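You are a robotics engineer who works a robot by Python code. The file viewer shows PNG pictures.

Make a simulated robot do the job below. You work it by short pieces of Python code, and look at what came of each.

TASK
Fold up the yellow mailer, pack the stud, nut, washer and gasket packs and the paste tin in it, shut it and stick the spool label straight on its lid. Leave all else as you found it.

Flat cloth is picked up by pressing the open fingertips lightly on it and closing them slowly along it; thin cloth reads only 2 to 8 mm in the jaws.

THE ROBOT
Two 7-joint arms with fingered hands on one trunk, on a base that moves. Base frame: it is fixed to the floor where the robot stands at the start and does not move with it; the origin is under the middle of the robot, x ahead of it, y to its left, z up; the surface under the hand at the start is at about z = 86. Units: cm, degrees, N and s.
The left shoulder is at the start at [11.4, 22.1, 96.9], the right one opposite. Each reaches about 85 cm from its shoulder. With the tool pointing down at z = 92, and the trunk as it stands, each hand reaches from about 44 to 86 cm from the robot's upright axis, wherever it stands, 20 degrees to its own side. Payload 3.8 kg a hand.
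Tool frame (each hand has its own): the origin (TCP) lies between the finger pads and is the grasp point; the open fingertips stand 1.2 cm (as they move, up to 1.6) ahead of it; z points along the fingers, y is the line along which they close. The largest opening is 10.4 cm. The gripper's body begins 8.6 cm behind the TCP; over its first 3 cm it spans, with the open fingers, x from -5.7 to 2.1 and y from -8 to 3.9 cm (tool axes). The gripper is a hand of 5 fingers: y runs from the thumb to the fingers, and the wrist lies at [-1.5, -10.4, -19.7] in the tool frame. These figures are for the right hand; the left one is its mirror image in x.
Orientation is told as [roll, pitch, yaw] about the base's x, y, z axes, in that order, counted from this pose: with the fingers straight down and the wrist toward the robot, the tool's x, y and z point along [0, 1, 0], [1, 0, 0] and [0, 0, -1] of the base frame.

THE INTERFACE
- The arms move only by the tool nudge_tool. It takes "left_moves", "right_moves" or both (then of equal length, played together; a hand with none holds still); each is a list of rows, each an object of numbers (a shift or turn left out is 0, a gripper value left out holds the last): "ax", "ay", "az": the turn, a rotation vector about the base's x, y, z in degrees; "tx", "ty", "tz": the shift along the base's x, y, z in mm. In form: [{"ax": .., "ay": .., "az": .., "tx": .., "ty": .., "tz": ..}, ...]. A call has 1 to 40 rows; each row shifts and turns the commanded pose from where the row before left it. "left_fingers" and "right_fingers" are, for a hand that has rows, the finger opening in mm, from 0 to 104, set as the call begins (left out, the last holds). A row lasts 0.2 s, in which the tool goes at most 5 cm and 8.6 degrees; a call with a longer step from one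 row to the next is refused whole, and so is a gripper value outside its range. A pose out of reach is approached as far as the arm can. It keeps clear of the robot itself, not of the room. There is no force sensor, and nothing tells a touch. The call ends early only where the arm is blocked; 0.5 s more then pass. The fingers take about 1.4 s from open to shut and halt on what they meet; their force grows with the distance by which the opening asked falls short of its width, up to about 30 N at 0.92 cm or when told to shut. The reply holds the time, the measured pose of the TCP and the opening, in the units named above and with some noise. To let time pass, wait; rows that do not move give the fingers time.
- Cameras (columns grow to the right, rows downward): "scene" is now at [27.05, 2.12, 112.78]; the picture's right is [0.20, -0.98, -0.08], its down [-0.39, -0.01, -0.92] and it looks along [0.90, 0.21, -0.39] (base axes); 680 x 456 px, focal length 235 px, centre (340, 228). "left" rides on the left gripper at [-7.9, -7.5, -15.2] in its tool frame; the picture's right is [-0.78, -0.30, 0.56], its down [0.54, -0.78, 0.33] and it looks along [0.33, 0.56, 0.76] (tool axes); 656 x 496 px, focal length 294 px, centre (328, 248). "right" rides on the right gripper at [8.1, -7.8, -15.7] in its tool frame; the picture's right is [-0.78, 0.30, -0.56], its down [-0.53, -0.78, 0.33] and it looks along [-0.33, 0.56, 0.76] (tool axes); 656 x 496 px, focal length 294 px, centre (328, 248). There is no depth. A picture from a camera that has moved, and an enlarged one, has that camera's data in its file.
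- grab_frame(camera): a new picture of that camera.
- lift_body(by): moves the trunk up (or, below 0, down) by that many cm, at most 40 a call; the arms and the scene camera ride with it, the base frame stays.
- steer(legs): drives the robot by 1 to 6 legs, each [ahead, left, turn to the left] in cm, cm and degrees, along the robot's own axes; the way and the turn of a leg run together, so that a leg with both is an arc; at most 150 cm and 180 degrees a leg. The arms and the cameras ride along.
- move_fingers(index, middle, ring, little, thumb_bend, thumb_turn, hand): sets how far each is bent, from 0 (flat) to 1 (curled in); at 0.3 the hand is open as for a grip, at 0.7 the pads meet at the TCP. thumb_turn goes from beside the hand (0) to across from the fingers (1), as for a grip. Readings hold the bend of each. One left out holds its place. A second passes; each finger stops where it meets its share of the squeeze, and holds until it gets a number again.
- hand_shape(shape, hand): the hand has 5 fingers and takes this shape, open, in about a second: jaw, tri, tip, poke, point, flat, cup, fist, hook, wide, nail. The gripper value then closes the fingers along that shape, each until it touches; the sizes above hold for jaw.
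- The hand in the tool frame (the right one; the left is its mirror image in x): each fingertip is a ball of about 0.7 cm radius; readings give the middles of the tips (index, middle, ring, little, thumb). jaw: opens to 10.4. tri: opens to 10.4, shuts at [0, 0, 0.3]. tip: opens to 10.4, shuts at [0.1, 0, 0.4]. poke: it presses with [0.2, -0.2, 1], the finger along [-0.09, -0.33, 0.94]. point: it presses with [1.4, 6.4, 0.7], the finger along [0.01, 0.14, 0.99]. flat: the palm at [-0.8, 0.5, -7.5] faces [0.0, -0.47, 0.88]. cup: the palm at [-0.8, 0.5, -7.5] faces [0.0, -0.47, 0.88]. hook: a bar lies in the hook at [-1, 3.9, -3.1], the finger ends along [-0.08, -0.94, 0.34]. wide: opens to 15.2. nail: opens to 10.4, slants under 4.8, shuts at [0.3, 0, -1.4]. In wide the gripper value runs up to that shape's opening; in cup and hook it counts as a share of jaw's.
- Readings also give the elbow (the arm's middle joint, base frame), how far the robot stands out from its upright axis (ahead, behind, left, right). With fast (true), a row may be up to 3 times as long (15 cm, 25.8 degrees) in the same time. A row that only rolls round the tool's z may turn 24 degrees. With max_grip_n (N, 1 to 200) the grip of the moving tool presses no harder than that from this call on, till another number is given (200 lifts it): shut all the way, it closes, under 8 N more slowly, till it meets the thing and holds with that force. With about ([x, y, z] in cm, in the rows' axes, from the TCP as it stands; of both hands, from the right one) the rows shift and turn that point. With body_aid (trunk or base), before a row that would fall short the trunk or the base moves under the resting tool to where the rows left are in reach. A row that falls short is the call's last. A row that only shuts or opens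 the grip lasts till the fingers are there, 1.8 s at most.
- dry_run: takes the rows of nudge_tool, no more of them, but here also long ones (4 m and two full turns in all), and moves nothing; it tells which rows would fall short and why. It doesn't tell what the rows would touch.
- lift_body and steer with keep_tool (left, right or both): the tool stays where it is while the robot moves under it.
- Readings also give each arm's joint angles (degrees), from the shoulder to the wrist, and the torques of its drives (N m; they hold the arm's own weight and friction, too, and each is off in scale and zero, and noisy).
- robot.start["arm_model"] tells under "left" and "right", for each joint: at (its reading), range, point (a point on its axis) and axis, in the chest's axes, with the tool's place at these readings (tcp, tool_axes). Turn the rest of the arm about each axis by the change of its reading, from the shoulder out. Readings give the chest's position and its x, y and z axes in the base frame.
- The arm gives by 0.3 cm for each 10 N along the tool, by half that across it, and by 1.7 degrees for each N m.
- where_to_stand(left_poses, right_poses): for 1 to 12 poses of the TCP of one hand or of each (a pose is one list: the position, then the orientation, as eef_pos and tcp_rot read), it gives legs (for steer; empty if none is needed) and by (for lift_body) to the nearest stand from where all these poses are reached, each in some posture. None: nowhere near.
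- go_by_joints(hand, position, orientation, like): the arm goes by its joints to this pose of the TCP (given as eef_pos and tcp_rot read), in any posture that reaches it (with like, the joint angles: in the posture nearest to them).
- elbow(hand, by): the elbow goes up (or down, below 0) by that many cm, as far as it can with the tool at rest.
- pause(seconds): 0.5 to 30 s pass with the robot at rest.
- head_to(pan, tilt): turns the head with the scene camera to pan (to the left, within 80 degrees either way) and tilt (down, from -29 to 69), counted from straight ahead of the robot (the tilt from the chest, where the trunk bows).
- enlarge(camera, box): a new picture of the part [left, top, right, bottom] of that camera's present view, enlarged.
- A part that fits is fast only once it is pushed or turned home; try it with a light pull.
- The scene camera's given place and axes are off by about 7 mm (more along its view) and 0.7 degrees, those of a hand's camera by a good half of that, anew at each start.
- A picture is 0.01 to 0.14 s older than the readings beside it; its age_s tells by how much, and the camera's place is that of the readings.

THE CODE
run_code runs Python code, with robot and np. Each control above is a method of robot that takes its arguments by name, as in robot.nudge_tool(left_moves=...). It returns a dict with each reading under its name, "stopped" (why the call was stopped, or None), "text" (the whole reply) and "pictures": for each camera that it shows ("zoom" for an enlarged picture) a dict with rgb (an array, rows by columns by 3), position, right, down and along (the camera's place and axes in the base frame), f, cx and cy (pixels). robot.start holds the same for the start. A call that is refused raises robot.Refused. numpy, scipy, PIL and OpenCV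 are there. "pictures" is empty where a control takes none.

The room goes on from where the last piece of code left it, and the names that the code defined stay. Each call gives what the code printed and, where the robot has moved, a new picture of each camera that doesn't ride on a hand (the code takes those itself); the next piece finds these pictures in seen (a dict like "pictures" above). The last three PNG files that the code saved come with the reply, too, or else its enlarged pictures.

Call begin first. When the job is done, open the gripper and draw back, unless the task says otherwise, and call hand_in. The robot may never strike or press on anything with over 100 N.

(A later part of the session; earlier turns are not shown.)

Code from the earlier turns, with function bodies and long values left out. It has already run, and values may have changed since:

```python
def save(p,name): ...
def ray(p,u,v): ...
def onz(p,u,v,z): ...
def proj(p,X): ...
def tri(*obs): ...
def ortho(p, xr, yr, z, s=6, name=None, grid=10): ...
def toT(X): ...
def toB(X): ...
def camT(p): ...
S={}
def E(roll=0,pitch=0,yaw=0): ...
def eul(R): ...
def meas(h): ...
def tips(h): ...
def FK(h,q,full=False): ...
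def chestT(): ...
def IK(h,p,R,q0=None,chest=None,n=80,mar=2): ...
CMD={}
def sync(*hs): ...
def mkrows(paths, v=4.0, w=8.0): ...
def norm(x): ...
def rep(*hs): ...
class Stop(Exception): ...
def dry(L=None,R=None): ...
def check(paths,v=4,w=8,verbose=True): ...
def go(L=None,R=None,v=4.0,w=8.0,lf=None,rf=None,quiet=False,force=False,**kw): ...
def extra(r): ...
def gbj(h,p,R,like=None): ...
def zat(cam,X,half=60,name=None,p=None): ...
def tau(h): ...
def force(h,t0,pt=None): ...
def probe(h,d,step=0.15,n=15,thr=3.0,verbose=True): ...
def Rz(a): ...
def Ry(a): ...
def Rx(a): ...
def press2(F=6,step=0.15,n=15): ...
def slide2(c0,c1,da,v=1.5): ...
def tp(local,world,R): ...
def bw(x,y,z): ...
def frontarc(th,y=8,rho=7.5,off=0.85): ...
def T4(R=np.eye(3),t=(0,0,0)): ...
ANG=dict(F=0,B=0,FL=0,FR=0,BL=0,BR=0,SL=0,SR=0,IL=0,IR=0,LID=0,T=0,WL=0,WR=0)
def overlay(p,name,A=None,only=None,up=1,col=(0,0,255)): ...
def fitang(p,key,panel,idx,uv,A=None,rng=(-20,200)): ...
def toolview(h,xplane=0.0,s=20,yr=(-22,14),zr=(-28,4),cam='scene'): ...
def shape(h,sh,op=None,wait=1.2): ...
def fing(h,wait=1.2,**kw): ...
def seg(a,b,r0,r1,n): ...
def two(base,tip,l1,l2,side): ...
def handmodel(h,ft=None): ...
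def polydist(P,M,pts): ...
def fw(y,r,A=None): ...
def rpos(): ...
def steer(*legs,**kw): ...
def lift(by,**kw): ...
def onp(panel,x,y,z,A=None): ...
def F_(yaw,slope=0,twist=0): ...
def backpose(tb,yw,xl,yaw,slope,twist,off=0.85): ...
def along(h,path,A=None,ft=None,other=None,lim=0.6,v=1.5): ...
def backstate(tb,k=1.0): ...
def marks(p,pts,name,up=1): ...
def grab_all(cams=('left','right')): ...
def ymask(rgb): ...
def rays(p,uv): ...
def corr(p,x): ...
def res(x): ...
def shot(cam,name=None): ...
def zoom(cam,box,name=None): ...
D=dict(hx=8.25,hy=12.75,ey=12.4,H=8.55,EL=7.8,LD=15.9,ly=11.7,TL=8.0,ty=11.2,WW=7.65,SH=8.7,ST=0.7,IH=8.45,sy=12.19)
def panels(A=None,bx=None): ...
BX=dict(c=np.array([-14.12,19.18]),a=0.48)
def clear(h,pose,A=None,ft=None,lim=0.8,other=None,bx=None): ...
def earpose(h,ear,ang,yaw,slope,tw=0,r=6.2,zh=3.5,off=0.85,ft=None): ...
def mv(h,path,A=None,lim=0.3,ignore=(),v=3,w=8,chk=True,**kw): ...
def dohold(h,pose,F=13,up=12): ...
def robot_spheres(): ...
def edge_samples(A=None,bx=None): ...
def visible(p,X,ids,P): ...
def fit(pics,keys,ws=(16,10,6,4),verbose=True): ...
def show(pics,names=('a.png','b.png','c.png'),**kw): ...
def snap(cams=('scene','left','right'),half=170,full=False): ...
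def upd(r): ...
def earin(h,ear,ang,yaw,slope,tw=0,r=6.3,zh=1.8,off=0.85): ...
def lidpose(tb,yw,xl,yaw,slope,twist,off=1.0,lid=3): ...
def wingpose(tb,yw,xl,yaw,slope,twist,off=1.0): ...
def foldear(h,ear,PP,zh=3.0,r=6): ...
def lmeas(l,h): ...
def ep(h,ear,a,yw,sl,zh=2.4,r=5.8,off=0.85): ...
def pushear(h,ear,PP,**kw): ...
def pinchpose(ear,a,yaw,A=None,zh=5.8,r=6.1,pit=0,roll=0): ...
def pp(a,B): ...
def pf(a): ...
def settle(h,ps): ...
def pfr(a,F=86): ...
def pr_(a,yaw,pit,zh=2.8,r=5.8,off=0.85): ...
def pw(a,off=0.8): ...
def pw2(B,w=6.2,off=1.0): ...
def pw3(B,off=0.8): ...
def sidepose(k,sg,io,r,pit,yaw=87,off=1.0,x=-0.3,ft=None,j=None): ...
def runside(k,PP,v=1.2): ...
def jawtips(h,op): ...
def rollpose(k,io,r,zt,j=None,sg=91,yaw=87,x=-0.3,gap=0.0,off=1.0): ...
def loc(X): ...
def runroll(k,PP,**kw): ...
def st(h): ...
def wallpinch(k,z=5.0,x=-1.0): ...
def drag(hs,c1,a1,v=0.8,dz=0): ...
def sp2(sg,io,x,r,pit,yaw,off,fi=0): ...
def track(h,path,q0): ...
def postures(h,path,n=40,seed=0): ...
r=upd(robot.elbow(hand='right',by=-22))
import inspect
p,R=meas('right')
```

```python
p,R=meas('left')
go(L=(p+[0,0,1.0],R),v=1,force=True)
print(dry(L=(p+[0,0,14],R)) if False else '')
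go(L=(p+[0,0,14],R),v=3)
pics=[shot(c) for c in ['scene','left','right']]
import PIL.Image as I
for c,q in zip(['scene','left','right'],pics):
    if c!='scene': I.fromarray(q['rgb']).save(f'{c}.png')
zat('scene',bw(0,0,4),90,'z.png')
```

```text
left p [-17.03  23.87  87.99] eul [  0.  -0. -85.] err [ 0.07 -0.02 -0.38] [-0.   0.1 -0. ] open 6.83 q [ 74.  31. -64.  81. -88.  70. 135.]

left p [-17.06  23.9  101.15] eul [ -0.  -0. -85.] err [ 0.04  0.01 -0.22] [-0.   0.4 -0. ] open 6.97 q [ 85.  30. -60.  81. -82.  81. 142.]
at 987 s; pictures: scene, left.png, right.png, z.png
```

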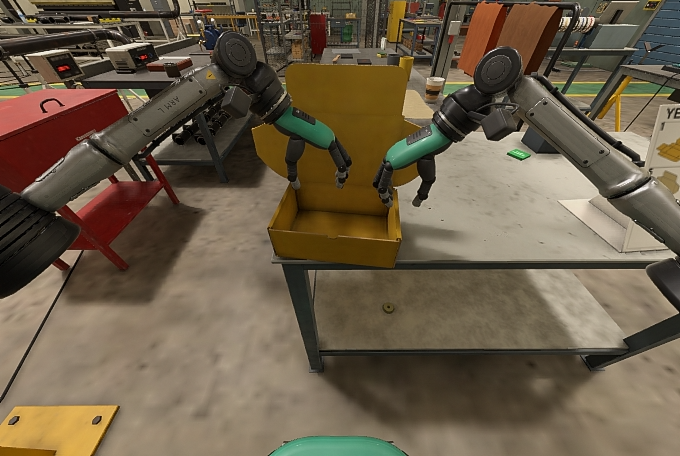

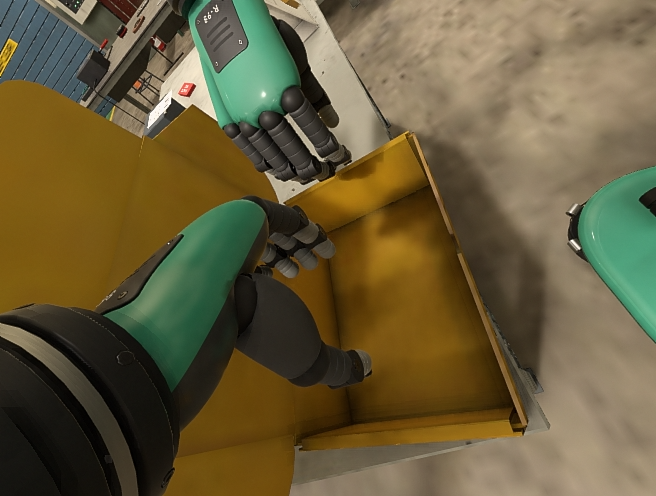

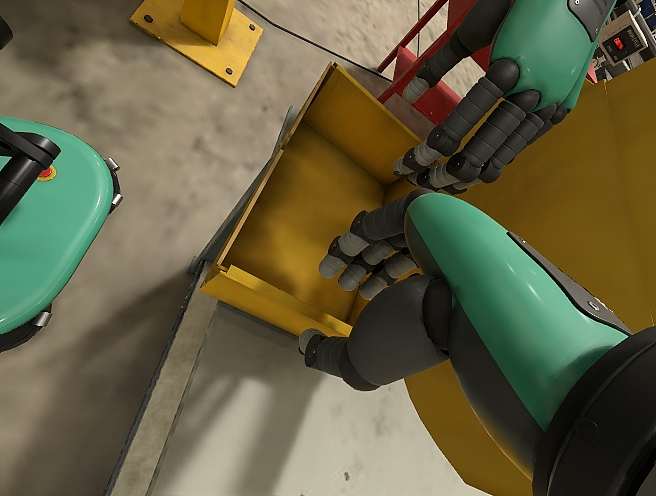

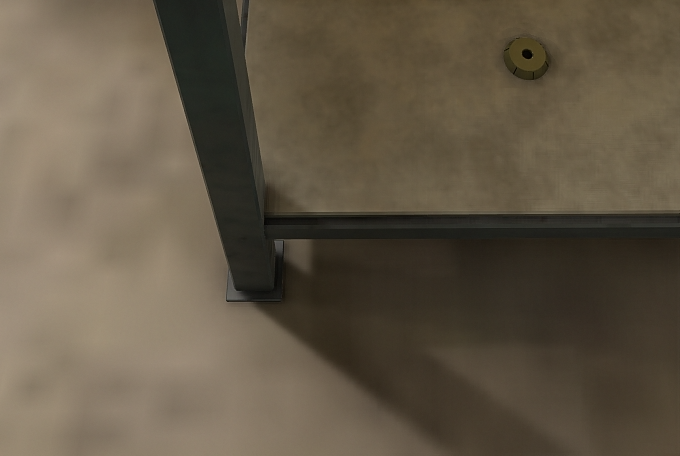

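```python
pics=[shot(c) for c in ['scene','left','right']]
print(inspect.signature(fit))
r=fit(pics,['x','y','a'])
print(r,BX)
for k in 'LR':
    p,R=wallpinch(k); print(k,p,eul(R),R)
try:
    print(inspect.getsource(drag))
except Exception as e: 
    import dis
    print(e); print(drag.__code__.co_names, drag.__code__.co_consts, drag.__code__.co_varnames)
print(tips('left'),tips('right'))
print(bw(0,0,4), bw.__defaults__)
show(pics,['a.png','b.png','c.png'])
```

```text
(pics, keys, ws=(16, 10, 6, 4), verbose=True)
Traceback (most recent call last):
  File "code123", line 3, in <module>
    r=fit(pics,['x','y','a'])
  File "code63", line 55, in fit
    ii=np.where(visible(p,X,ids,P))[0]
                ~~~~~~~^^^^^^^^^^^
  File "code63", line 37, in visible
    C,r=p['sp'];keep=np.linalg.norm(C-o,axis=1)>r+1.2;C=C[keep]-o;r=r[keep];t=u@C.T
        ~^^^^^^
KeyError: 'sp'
at 987 s; pictures: none, as the robot has not moved
```

```python
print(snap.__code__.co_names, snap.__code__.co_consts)
pics=snap(['scene','left','right'])
print(type(pics), len(pics))
r=fit(pics,['x','y','a'])
print(r,BX)
for k in 'LR':
    p,R=wallpinch(k); print(k,p,eul(R),R)
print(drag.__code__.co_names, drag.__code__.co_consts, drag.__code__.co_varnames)
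print(tips('left'),tips('right'))
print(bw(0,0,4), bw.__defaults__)
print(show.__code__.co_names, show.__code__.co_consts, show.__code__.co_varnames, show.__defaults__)
show(pics,['a.png','b.png','c.png'])
```

```text
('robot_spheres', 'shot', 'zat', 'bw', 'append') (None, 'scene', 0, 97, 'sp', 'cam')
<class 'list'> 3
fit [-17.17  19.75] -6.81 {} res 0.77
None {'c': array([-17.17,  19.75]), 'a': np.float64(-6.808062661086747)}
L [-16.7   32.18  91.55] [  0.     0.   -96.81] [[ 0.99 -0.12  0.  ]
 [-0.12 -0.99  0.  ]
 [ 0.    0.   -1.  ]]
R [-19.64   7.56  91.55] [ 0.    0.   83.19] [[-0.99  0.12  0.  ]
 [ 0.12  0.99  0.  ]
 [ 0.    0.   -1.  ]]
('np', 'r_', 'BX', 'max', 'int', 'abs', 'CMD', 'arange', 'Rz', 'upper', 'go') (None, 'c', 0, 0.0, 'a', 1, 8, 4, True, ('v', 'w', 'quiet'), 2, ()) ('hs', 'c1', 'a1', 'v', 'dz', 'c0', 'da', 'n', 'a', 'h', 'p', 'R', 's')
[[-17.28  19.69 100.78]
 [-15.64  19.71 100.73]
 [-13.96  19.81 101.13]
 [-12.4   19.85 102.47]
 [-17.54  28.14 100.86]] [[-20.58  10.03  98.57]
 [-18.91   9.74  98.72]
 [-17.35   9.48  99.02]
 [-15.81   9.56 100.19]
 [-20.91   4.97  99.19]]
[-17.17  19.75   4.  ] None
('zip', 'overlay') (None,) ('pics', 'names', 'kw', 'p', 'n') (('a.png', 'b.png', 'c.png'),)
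at 987 s; pictures: a.png, b.png, c.png
```

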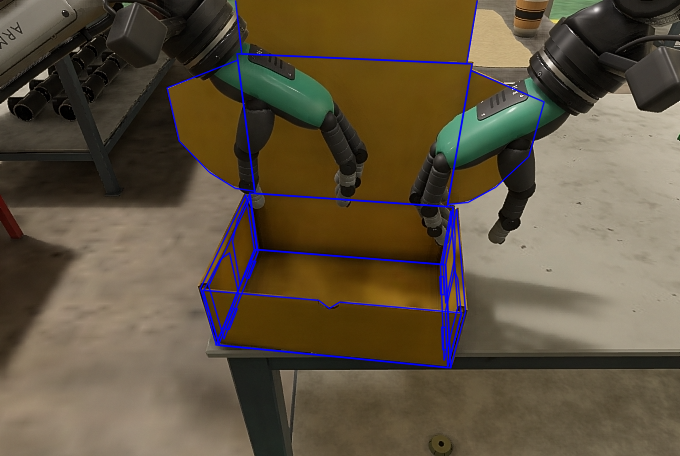

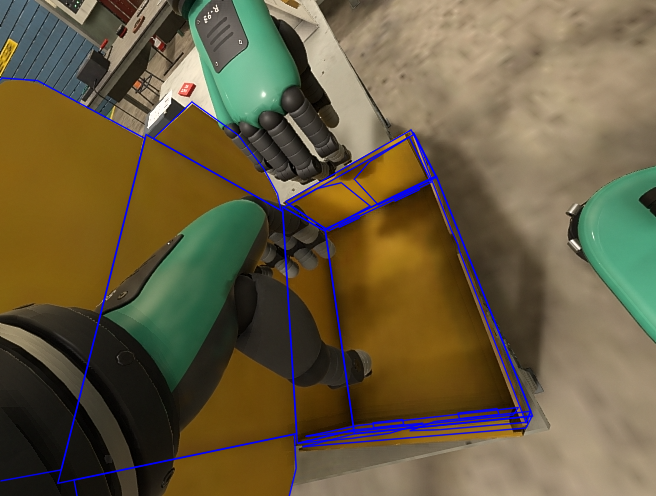

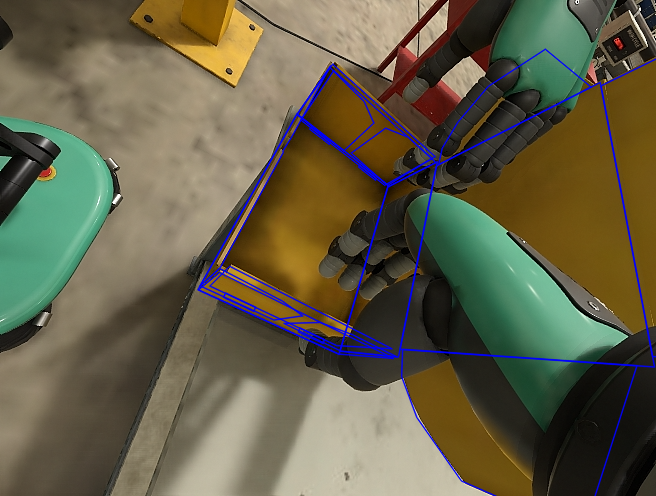

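```python
pL,RL=wallpinch('L',z=5.5,x=-1.5); pR,RR=wallpinch('R',z=5.5,x=-1.5)
sync('left','right')
go(L=(pL+[0,0,9],RL),R=(pR+[0,0,8],RR),lf=35,rf=35)
upd(robot.pause(seconds=0.8))
print(clear('left',(pL,RL)),clear('right',(pR,RR)))
go(L=(pL,RL),R=(pR,RR),v=2.5)
pics=snap(['scene','left','right']); show(pics)
```

```text
left p [-17.25  32.15 100.98] eul [  0.  -0. -96.] err [-0.05 -0.09 -0.07] [-0.1 -0.1  0.3] open 3.47 q [ 85.  36. -57.  76. -75.  91. 124.]
right p [-20.06   7.59 100.07] eul [ 0.  0. 83.] err [ 0.07 -0.03  0.02] [-0.1  0.2  0.1] open 3.54 q [ 73.  41. -46.  92.  95. -88. -39.]
{} {}
left p [-17.22  32.19  92.11] eul [  0.  -0. -96.] err [-0.03 -0.05  0.06] [-0.1 -0.1  0.3] open 3.48 q [ 76.  37. -60.  77. -78.  84. 118.]
right p [-20.04   7.53  92.09] eul [ 0.  0. 83.] err [ 0.09 -0.09  0.04] [0.  0.2 0.1] open 3.54 q [ 64.  43. -48.  93.  91. -80. -44.]
at 991 s; pictures: scene, a.png, b.png, c.png
```

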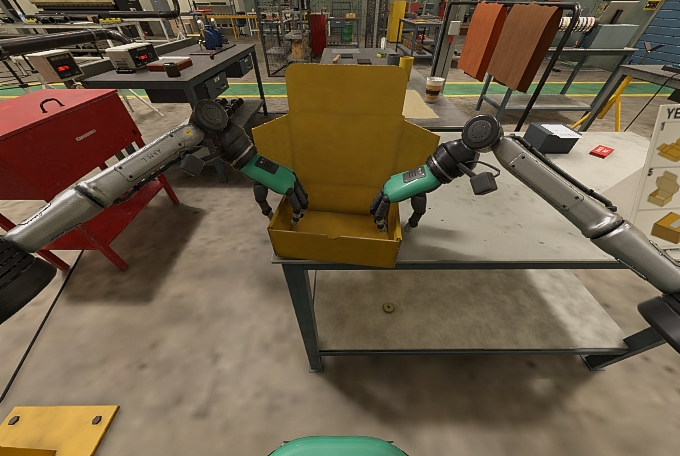

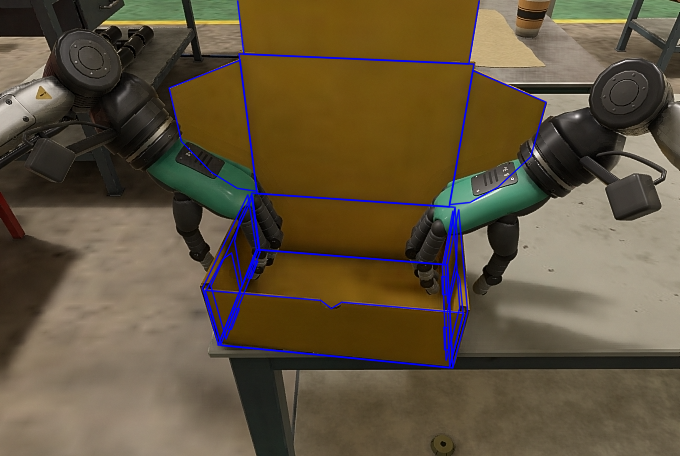

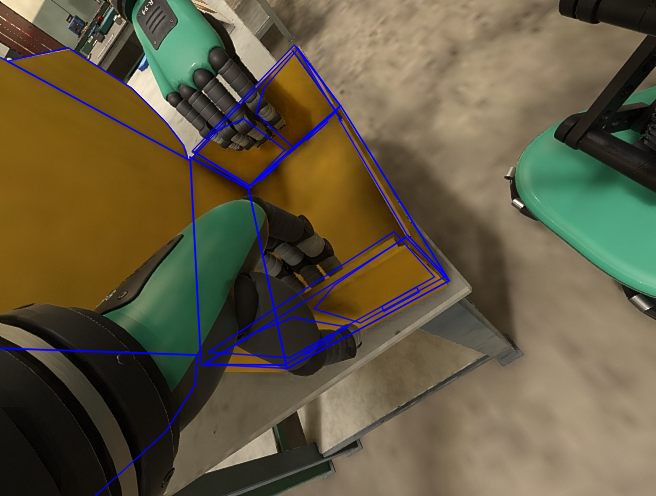

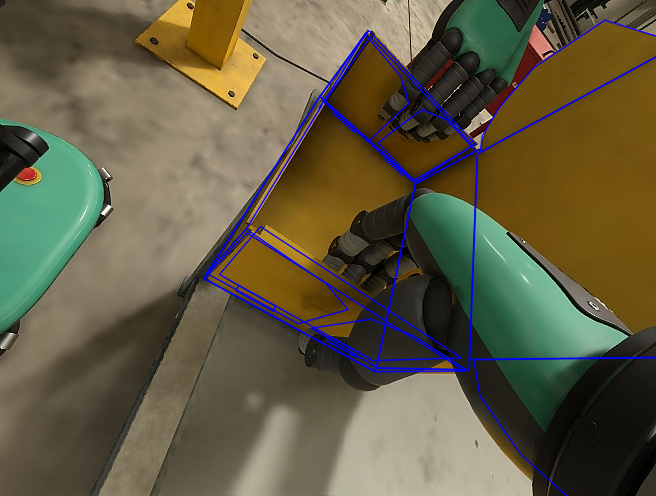

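```python
go(L=(pL+[0,0,0.05],RL),R=(pR+[0,0,0.05],RR),lf=0,rf=0,max_grip_n=12,force=True)
upd(robot.pause(seconds=1.2))
print(S['left_opening'],S['right_opening'])
drag(['left','right'],np.array([-12.0,14.0]),0.0,v=1.0)
rep if False else None
print(meas('left'),meas('right'),S['left_joint angles'],S['right_joint angles'],BX)
pics=snap(['scene','left','right']); show(pics)
```

```text
left p [-17.34  31.95  92.13] eul [  0.  -0. -97.] err [-0.14 -0.29  0.03] [-0.2 -0.1  0. ] open 0.61 q [ 76.  37. -60.  77. -78.  84. 118.]
right p [-20.09   7.65  92.22] eul [ 0. -0. 83.] err [0.05 0.04 0.12] [ 0.2 -0.   0.2] open 0.65 q [ 65.  42. -48.  93.  92. -80. -44.]
0.41 0.34
(array([-13.49,  26.16,  92.07]), array([[ 1.  , -0.01,  0.  ],
       [-0.01, -1.  ,  0.  ],
       [ 0.  , -0.  , -1.  ]])) (array([-13.45,   1.67,  92.18]), array([[-1.  , -0.  , -0.01],
       [-0.  ,  1.  ,  0.01],
       [ 0.01,  0.01, -1.  ]])) [80.0, 26.1, -62.2, 66.6, -82.7, 79.5, 123.7] [73.3, 35.6, -48.9, 66.3, 95.3, -89.7, -66.1] {'c': array([-12.,  14.]), 'a': 0.0}
at 996 s; pictures: scene, a.png, b.png, c.png
```

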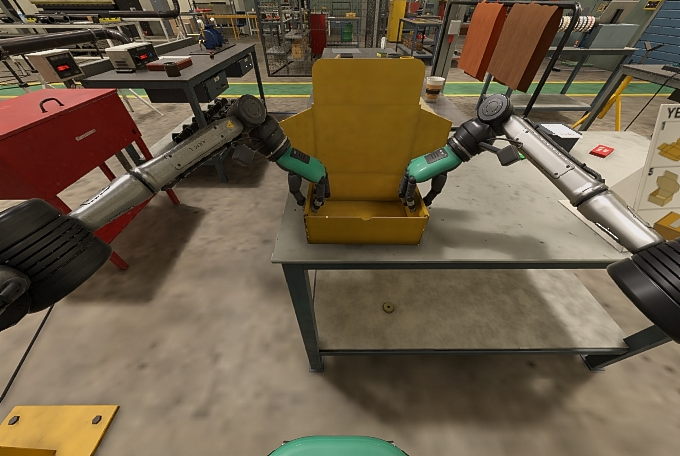

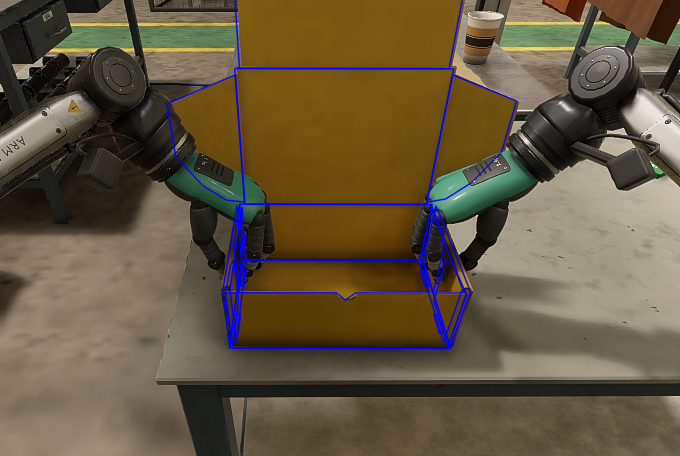

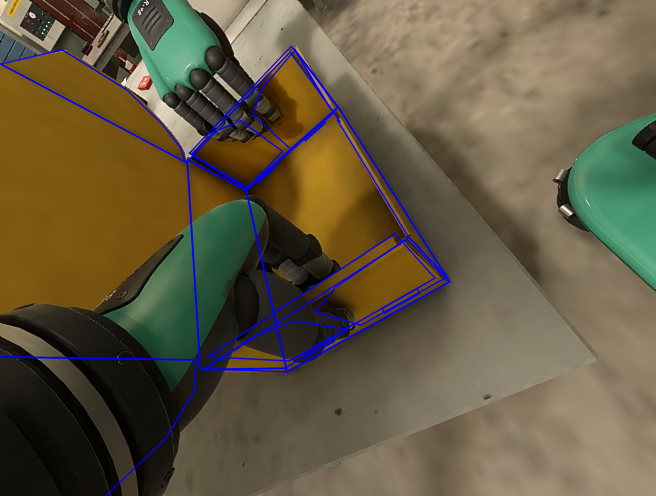

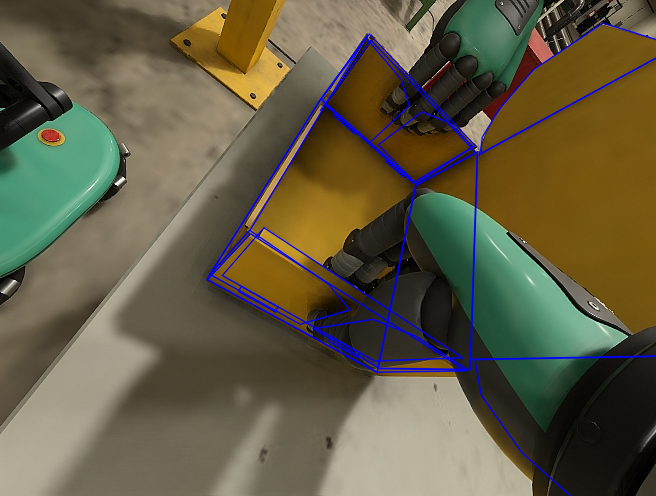

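```python
try:
    drag(['left','right'],np.array([-12.5,8.0]),0.0,v=1.0)
except Exception as e: print('ERR',e)
pL,RL=CMD['left']; pR,RR=CMD['right']
go(L=(pL+[0,0,0.05],RL),R=(pR+[0,0,0.05],RR),lf=35,rf=35,max_grip_n=200,force=True)
upd(robot.pause(seconds=0.8))
go(L=(pL+[0,0,8],RL),R=(pR+[0,0,8],RR),v=2.5)
pics=snap(['scene','left','right']); fit(pics,['x','y','a']); show(pics)
print(S['left_elbow'],S['right_elbow'],rpos(),S['stands out'])
```

```text
left p [-13.94  20.32  92.43] eul [  0.   0. -90.] err [ 0.06 -0.08  0.28] [ 0.2 -0.1  0.1] open 3.28 q [ 81.  20. -64.  66. -85.  76. 129.]
right p [-14.01  -4.42  92.15] eul [ 0. -0. 90.] err [-0.01 -0.02  0.  ] [ 0.2  0.3 -0.2] open 3.28 q [ 72.  40. -46.  64.  97. -93. -72.]
left p [-13.9   20.42 100.27] eul [  0.   0. -90.] err [0.1  0.02 0.17] [ 0.1 -0.1  0.1] open 3.31 q [ 89.  19. -62.  64. -82.  83. 133.]
right p [-13.93  -4.22  99.95] eul [ 0. -0. 90.] err [ 0.07  0.18 -0.15] [ 0.1  0.3 -0.1] open 3.28 q [ 81.  40. -46.  63.  98. -99. -67.]
fit [-12.4    7.92] -0.12 {} res 0.81
[21.56, 113.99, 111.29] [23.08, 45.75, 109.2] (array([-71.83,  19.81]), 0.2) [64.6, 37.6, 36.9, 46.4]
at 1002 s; pictures: scene, a.png, b.png, c.png
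```

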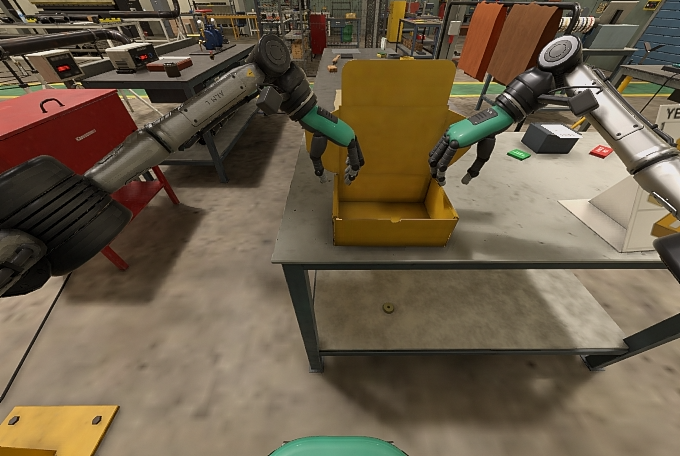

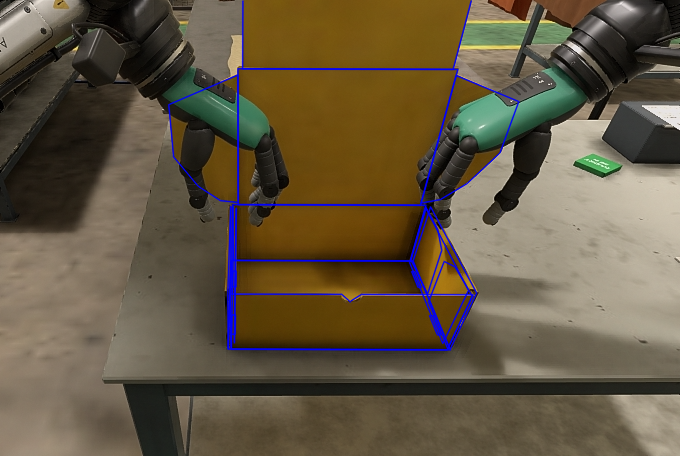

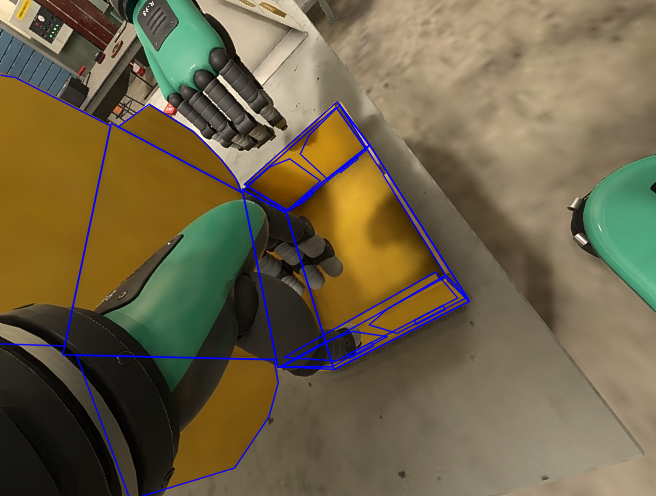

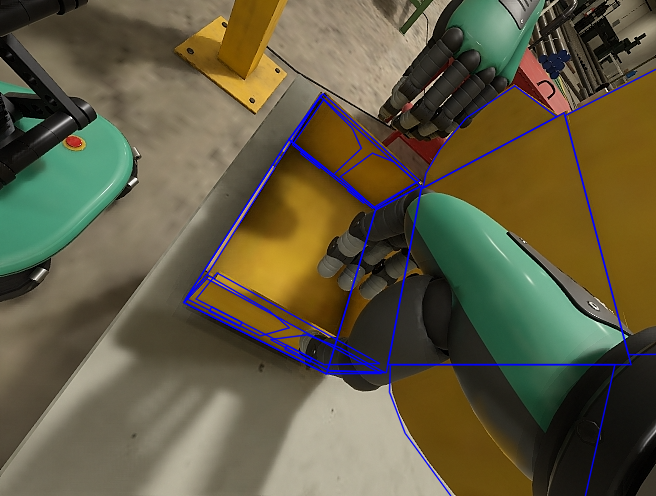

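```python
pL,RL=CMD['left']; pR,RR=CMD['right']
go(L=(pL+[-3,0,5],RL),R=(pR+[-3,0,5],RR),v=3)
steer([-25,0,0])
sync('left','right')
print(rpos(), S['chest position'], S['trunk travel left (down, up)'])
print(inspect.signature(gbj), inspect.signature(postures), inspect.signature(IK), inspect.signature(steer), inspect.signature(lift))
for h in ['left','right']:
    m=robot.start['arm_model'][h]
    print(h,[ (j['at'],j['range']) for j in (m['joints'] if 'joints' in m else [])] or m)
print(robot.start['left_joint angles'],robot.start['right_joint angles'],robot.start['left_eef_pos'],robot.start['left_tcp_rot'],robot.start['chest position'])
```

```text
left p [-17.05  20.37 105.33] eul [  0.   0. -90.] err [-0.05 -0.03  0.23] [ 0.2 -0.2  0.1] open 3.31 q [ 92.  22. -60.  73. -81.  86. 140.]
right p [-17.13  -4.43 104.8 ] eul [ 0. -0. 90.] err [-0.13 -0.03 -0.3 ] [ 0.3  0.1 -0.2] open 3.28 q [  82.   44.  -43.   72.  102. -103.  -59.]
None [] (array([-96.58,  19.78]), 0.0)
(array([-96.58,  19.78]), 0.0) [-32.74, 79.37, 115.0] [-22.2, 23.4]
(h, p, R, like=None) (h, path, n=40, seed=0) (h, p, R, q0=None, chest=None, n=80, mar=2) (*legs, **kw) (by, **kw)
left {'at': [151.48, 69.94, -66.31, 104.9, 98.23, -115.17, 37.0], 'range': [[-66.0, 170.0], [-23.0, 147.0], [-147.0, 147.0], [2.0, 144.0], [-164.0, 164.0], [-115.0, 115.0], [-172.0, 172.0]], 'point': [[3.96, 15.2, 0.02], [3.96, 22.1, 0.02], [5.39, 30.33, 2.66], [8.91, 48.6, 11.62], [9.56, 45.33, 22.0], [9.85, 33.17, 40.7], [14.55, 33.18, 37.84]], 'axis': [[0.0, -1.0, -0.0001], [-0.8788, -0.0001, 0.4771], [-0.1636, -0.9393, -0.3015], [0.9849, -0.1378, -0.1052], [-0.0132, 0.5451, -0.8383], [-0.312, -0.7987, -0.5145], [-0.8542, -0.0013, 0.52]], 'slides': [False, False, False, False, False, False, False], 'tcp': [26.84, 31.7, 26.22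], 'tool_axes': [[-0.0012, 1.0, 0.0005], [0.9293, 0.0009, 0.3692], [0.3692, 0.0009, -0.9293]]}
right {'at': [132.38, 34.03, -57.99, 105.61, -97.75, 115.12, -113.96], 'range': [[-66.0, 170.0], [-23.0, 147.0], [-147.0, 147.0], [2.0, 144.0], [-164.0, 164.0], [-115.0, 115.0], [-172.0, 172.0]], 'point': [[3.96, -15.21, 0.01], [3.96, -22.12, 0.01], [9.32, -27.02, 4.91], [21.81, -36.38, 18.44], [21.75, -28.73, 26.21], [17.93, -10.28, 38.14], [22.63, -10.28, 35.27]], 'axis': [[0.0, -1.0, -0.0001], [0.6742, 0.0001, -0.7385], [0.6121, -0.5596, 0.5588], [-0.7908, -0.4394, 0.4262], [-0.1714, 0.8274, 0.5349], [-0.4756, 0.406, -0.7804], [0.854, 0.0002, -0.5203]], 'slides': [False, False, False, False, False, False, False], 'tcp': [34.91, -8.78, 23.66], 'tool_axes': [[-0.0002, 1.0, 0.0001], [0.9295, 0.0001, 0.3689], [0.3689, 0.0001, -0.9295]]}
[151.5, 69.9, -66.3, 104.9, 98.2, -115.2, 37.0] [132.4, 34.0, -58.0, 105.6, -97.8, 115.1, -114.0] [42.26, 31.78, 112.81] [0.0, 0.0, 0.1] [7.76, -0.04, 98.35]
at 1005 s; pictures: scene
```

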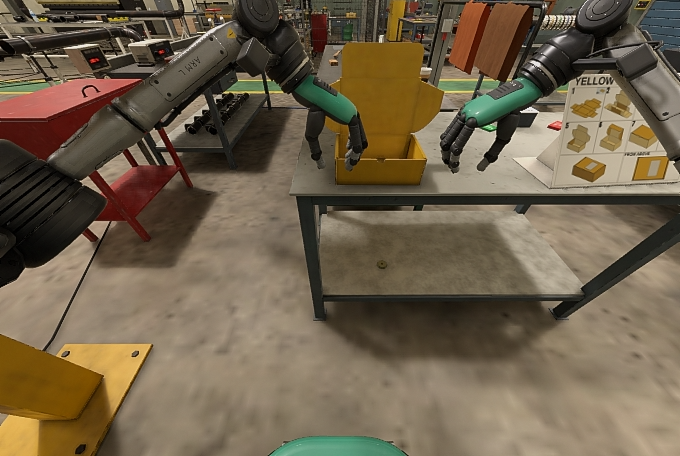

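```python
c,_=rpos()
for h,s in (('left',1),('right',-1)):
    pose=(np.array([c[0]+52,c[1]+s*20,105.]),E(0,0,0))
    r=postures(h,[pose,(pose[0]+[0,0,-15],E(0,0,0)),(pose[0]+[20,0,-15],E(0,0,0))])
    print(h,r)
print(S['left_joint angles'],S['right_joint angles'])
```

```text
left [(25, array([ 110.,   61.,  -85.,  116., -109.,   79., -124.]), array([  95.,   30.,  -92.,   59., -112.,   53., -144.])), (25, array([122.,  61., -99., 116.,  75., -74.,  57.]), array([ 101.,   30., -104.,   59.,   76.,  -49.,   38.])), (25, array([ 88.,  58., -61., 116.,  64., -89.,  52.]), array([ 83.,  29., -70.,  59.,  54., -61.,  31.])), (22, array([ 81.,  55., -52., 116.,  61., -93.,  50.]), array([ 80.,  27., -62.,  59.,  49., -64.,  29.])), (21, array([ 138.,   58., -117.,  116., -100.,   67., -121.]), array([ 107.,   27., -117.,   59.,  -94.,   43., -141.])), (21, array([ 79.,  54., -50., 116.,  59., -94.,  49.]), array([ 79.,  27., -60.,  59.,  47., -64.,  28.])), (21, array([ 79.,  54., -49., 116.,  59., -94.,  49.]), array([ 78.,  27., -60.,  59.,  47., -64.,  28.])), (20, array([  78.,   53.,  -48.,  116., -121.,   95., -132.]), array([  78.,   26.,  -59.,   59., -134.,   65., -152.])), (20, array([  78.,   54.,  -49.,  116., -121.,   94., -131.]), array([  78.,   27.,  -59.,   59., -133.,   65., -152.])), (20, array([ 77.,  53., -47., 116.,  58., -95.,  48.]), array([ 78.,  26., -58.,  59.,  46., -65.,  27.])), (16, array([ 71.,  49., -40., 116.,  54., -99.,  45.]), array([ 74.,  24., -51.,  59.,  41., -67.,  25.])), (16, array([ 71.,  49., -40., 116.,  55., -99.,  46.]), array([ 75.,  24., -52.,  59.,  42., -67.,  25.])), (13, array([  68.,   46.,  -35.,  116.,   52., -102.,   43.]), array([ 73.,  23., -47.,  59.,  38., -68.,  23.])), (12, array([  67.,   45.,  -34.,  116., -129.,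  103., -137.]), array([  72.,   22.,  -46.,   59., -143.,   69., -157.])), (10, array([  64.,   42.,  -30.,  116.,   48., -105.,   41.]), array([ 71.,  21., -42.,  59.,  35., -70.,  22.])), (9, array([  63.,   41.,  -29.,  116.,   46., -106.,   39.]), array([ 70.,  20., -40.,  59.,  33., -70.,  21.])), (8, array([  62.,   40.,  -27.,  116.,   45., -107.,   38.]), array([ 70.,  20., -39.,  59.,  32., -70.,  20.])), (7, array([  61.,   38.,  -26.,  116.,   44., -108.,   38.]), array([ 69.,  19., -38.,  59.,  31., -71.,  20.])), (4, array([  59.,   35.,  -23.,  116.,   40., -111.,   35.]), array([ 68.,  18., -34.,  59.,  28., -72.,  18.])), (4, array([  59.,   34.,  -22.,  116.,   39., -111.,   34.]), array([ 68.,  17., -33.,  59.,  27., -72.,  18.])), (2, array([  57.,   31.,  -20.,  116.,   36., -113.,   31.]), array([ 67.,  16., -30.,  59.,  25., -73.,  16.]))]
right [(25, array([ 110.,   62.,  -85.,  116., -109.,   79., -124.]), array([  95.,   31.,  -92.,   60., -112.,   53., -143.])), (25, array([122.,  62., -99., 116.,  75., -75.,  57.]), array([ 101.,   31., -103.,   60.,   76.,  -49.,   38.])), (25, array([ 88.,  58., -60., 116.,  64., -89.,  52.]), array([ 83.,  30., -70.,  60.,  54., -61.,  31.])), (22, array([ 80.,  56., -52., 116.,  61., -93.,  50.]), array([ 79.,  28., -62.,  60.,  49., -64.,  29.])), (21, array([ 138.,   59., -117.,  116., -100.,   67., -121.]), array([ 108.,   28., -118.,   60.,  -94.,   43., -140.])), (21, array([ 78.,  55., -49., 116.,  60., -94.,  49.]), array([ 78.,  28., -60.,  60.,  47., -65.,  28.])), (21, array([ 79.,  55., -49., 116.,  60., -94.,  49.]), array([ 78.,  28., -60.,  60.,  47., -65.,  28.])), (20, array([  77.,   54.,  -48.,  116., -121.,   95., -131.]), array([  78.,   27.,  -58.,   60., -134.,   65., -152.])), (20, array([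  78.,   54.,  -48.,  116., -121.,   94., -131.]), array([  78.,   27.,  -59.,   60., -133.,   65., -152.])), (20, array([ 77.,  54., -47., 116.,  59., -95.,  48.]), array([ 77.,  27., -58.,  60.,  46., -65.,  28.])), (16, array([ 71.,  50., -39., 116.,  54., -99.,  45.]), array([ 74.,  25., -51.,  60.,  41., -67.,  25.])), (16, array([ 71.,  50., -40., 116.,  55., -99.,  46.]), array([ 74.,  25., -51.,  60.,  41., -67.,  25.])), (13, array([  67.,   47.,  -35.,  116.,   52., -102.,   44.]), array([ 72.,  24., -47.,  60.,  38., -69.,  24.])), (12, array([  66.,   46.,  -34.,  116., -129.,  103., -137.]), array([  72.,   23.,  -45.,   60., -143.,   69., -157.])), (10, array([  63.,   43.,  -30.,  116.,   48., -105.,   40.]), array([ 70.,  22., -41.,  60.,  34., -70.,  22.])), (9, array([  63.,   42.,  -28.,  116.,   47., -106.,   40.]), array([ 70.,  21., -40.,  60.,  33., -70.,  21.])), (8, array([  62.,   40.,  -27.,  116.,   45., -107.,   39.]), array([ 69.,  21., -39.,  60.,  32., -71.,  20.])), (7, array([  61.,   39.,  -26.,  116.,   44., -108.,   38.]), array([ 69.,  20., -37.,  60.,  31., -71.,  20.])), (4, array([  59.,   35.,  -23.,  116.,   40., -111.,   35.]), array([ 68.,  18., -34.,  60.,  28., -72.,  18.])), (4, array([  58.,   34.,  -22.,  116.,   39., -111.,   34.]), array([ 67.,  18., -33.,  60.,  28., -72.,  18.])), (2, array([  57.,   31.,  -19.,  116.,   36., -113.,   32.]), array([ 66.,  17., -30.,  60.,  25., -73.,  16.]))]
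[91.6, 21.8, -60.2, 72.7, -80.5, 85.9, 140.3] [81.9, 43.5, -43.1, 71.7, 101.4, -103.1, -59.5]
at 1005 s; pictures: none, as the robot has not moved
```

```python
c,_=rpos()
for h,s in (('left',1),('right',-1)):
    p,R=meas(h)
    if h=='left': go(L=(p+[-6,0,5],R))
    else: go(R=(p+[-6,0,5],R))
for h,s in (('left',1),('right',-1)):
    gbj(h,np.array([c[0]+48,c[1]+s*22,110.]),E(0,0,0),like=[90,60,-60,120,64,-92,52])
    print(S[h+'_joint angles'])
sync('left','right')
upd(robot.head_to(pan=-45,tilt=25))
print(S['stands out'])
```

```text
left p [-48.11  20.5  110.33] eul [  0.   0. -90.] err [-0.18  0.07  0.01] [ 0.  -0.2  0.2] open 3.31 q [ 94.  27. -57.  87. -78.  88. 152.]
right p [-48.16  -4.2  109.76] eul [-0. -0. 90.] err [-0.13  0.08 -0.07] [-0.  -0.4 -0.1] open 3.28 q [  80.   51.  -38.   87.  108. -106.  -48.]
[] None
left p [-48.59  41.71 109.94] eul [0. 0. 0.] err [-0.02 -0.07 -0.06] [0.1 0.2 0.2] open 3.31 q [ 91.  62. -54. 120.  71. -96.  50.]
[91.2, 62.2, -54.3, 119.9, 71.3, -95.5, 50.5]
[] None
right p [-48.62  -2.21 110.15] eul [ 0. -0. -0.] err [-0.05  0.01  0.15] [ 0.1 -0.1 -0.1] open 3.28 q [ 90.  63. -52. 120.  71. -96.  50.]
[89.8, 62.6, -52.0, 120.3, 71.3, -96.2, 50.3]
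[54.6, 34.9, 54.3, 54.6]
at 1015 s; pictures: scene
```

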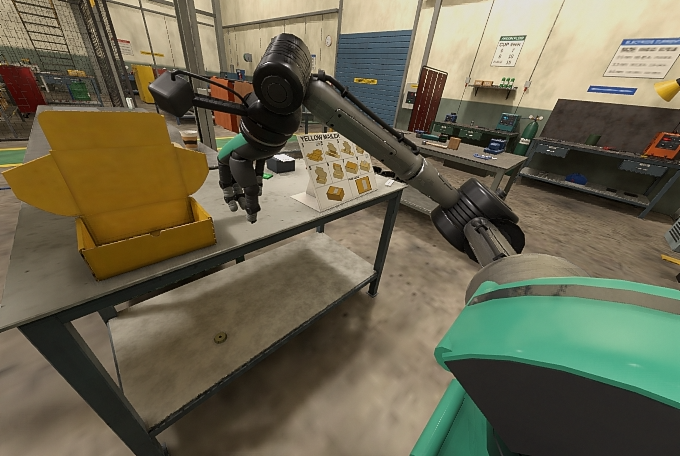

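```python
upd(robot.head_to(pan=-75,tilt=35))
p=shot('scene'); I.fromarray(p['rgb']).save('a.png')
steer([0,-100,0])
sync('left','right')
upd(robot.head_to(pan=-50,tilt=30))
p=shot('scene'); I.fromarray(p['rgb']).save('b.png')
upd(robot.head_to(pan=0,tilt=30))
print(rpos())
```

```text
None [] (array([-96.18, -78.59]), 0.4)
(array([-96.18, -78.58]), 0.4)
at 1025 s; pictures: scene, a.png, b.png
```

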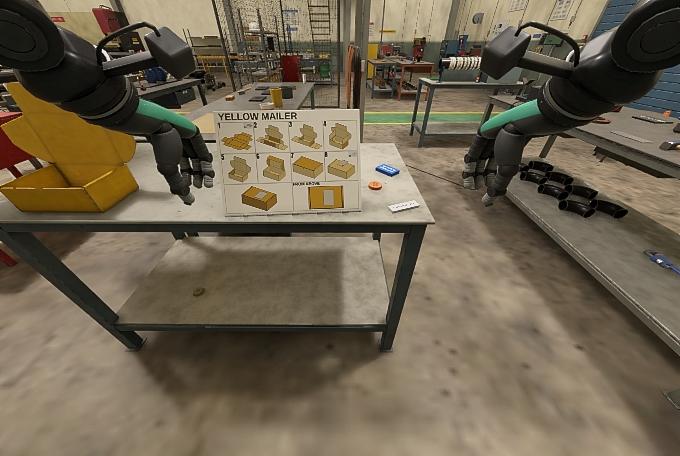

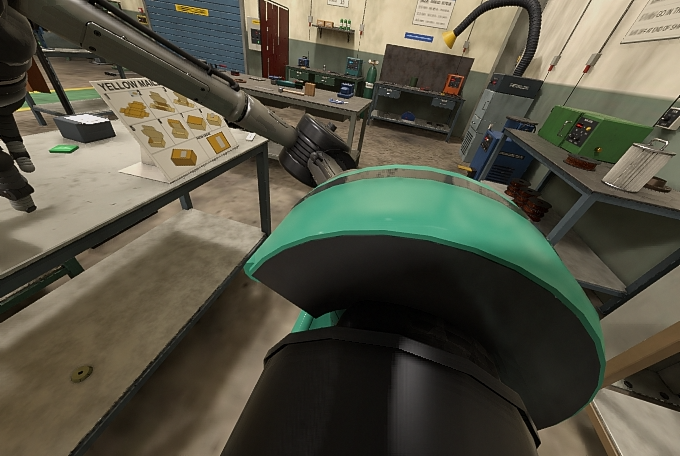

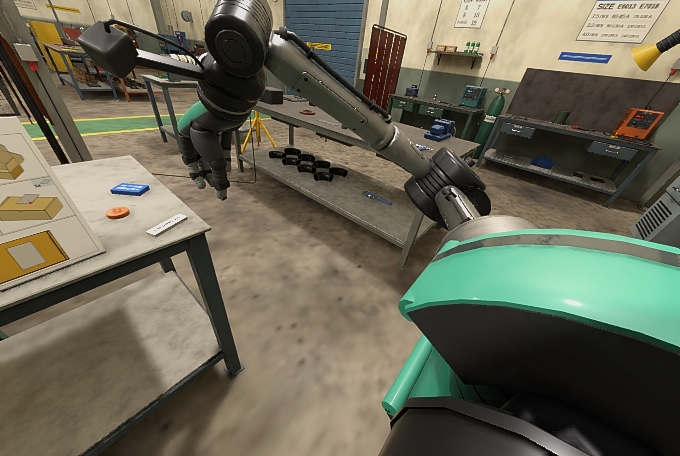

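```python
p=shot('scene')
for nm,(u,v),z in [('table leg foot',(385,350),0),('bench leg foot',(672,402),0),('table corner',(435,223),86),('table far corner',(395,144),86),('stud',(388,169),87.5),('tin',(375,184),87.5),('wash',(403,205),87)]:
    print(nm,onz(p,u,v,z))
upd(robot.head_to(pan=-50,tilt=30))
p2=shot('scene')
for nm,(u,v),z in [('table leg foot',(235,373),0),('bench leg foot',(401,268),0),('bench far leg',(242,178),0)]:
    print(nm,onz(p2,u,v,z))
upd(robot.head_to(pan=0,tilt=30))
zoom('scene',[280,140,370,218],'a.png')
zoom('scene',[215,140,305,218],'b.png')
zoom('scene',[350,150,440,228],'c.png')
```

```text
table leg foot [ -22.15 -102.87    0.  ]
bench leg foot [ -43.88 -229.77    0.  ]
table corner [ -24.49 -106.99   86.  ]
table far corner [  44.45 -107.22   86.  ]
stud [  9.84 -98.13  87.5 ]
tin [ -3.15 -91.46  87.5 ]
wash [-16.34 -99.03  87.  ]
table leg foot [ -21.75 -102.28    0.  ]
bench leg foot [ -43.63 -230.36    0.  ]
bench far leg [ 172.11 -220.87    0.  ]
at 1028 s; pictures: scene, a.png, b.png, c.png
```

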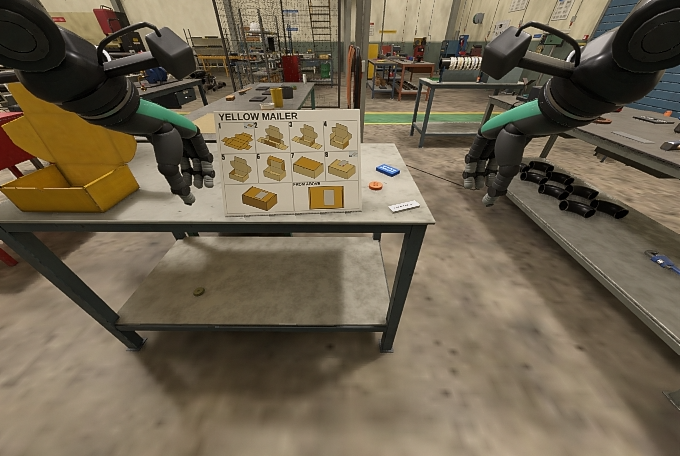

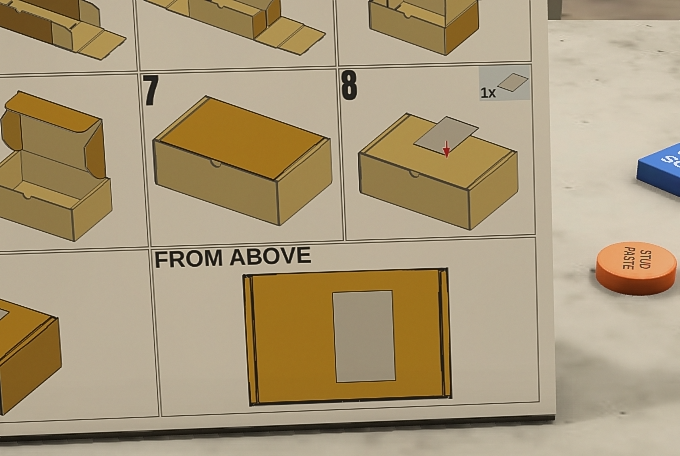

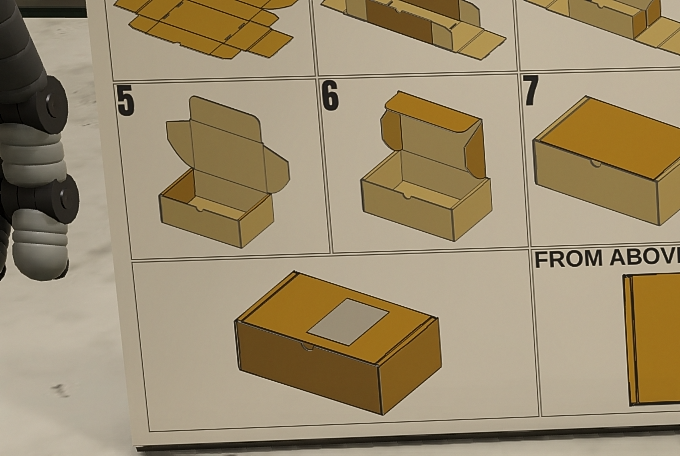

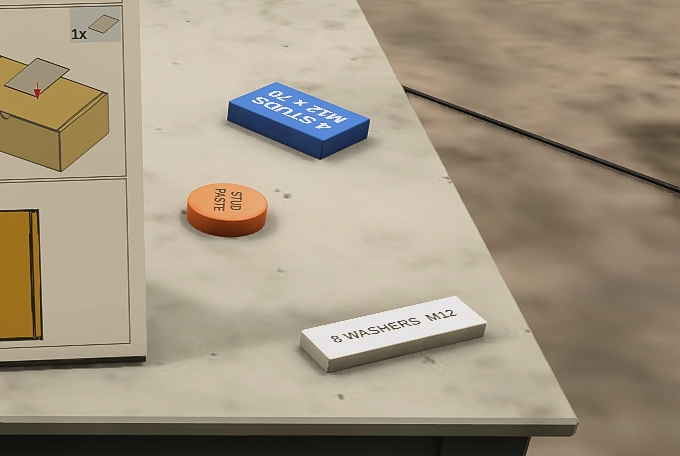

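```python
upd(robot.head_to(pan=-80,tilt=20))
p=shot('scene')
print(p['position'] if 'position' in p else p.keys())
PS=p
```

```text
[-88.28 -88.98 130.72]
at 1030 s; pictures: scene
```

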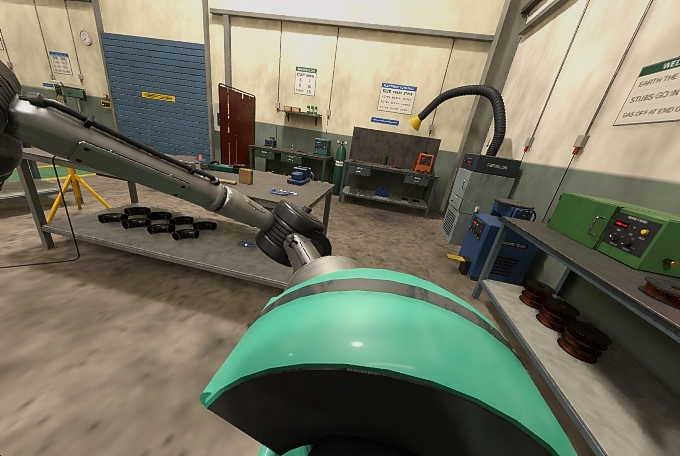

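```python
for nm,(u,v),z in [('bench top far corner',(500,217),85),('bench top near',(679,330),85),('leg foot',(472,302),0),('shelf near',(590,430),20),('long bench corner',(333,185),85),('long bench edge',(20,152),85)]:
    print(nm,onz(PS,u,v,z))
```

```text
bench top far corner [-199.06 -311.55   85.  ]
bench top near [-201.34 -175.54   85.  ]
leg foot [-200.03 -301.06    0.  ]
shelf near [-208.32 -181.53   20.  ]
long bench corner [ -44.48 -318.17   85.  ]
long bench edge [ 179.81 -227.79   85.  ]
at 1030 s; pictures: none, as the robot has not moved
```

```python
upd(robot.head_to(pan=0,tilt=36))
def goto(x,y,hd=None,**kw):
    c,h=rpos(); 
    if hd is not None and abs(hd-h)>0.7:
        steer([0,0,float(hd-h)],**kw); c,h=rpos()
    d=Rz(-h)[:2,:2]@(np.array([x,y])-c)
    if np.linalg.norm(d)>0.5: steer([float(d[0]),float(d[1]),0],**kw)
    sync('left','right')
goto(-90,-160)
goto(12,-160,90)
print(rpos(),meas('left'),meas('right'))
```

```text
None [] (array([ -89.65, -161.29]), 1.2)
None [] (array([ -89.52, -161.09]), 90.6)
None [] (array([  10.8 , -159.47]), 91.4)
(array([  10.8 , -159.47]), 91.4) (array([ -12.2 , -111.76,  110.02]), array([[-1.  , -0.02,  0.  ],
       [-0.02,  1.  , -0.  ],
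       [ 0.  , -0.  , -1.  ]])) (array([  31.67, -111.13,  110.16]), array([[-1.  , -0.02, -0.  ],
       [-0.02,  1.  , -0.  ],
       [ 0.  , -0.  , -1.  ]]))
at 1047 s; pictures: scene
```

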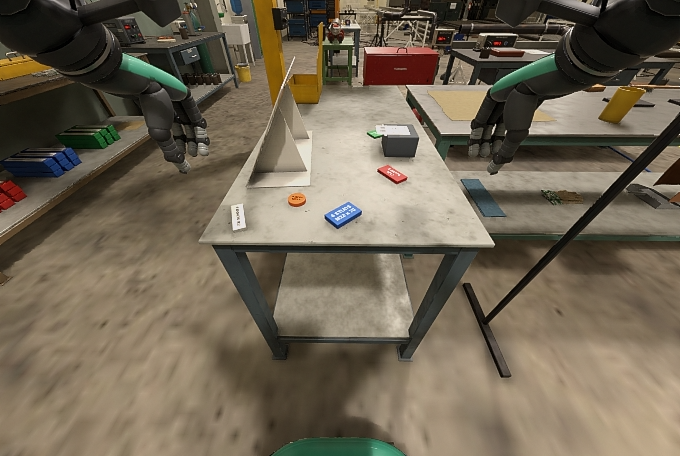

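```python
p=shot('scene')
for nm,(u,v),z in [('rack foot a',(466,286),0),('rack foot b',(505,377),0),('rack post',(485,320),0)]:
    print(nm,onz(p,u,v,z))
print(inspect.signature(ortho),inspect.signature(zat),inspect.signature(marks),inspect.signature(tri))
z1=zat('scene',np.array([10,-98,87.]),40,'a.png')
z2=zat('scene',np.array([27,-77,87.]),30,'b.png')
z3=zat('scene',np.array([30,-56,91.]),36,'c.png')
```

```text
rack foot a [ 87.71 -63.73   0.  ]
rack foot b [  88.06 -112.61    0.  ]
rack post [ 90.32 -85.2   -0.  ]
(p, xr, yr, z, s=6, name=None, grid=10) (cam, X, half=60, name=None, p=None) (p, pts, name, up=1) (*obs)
at 1047 s; pictures: a.png, b.png, c.png
```

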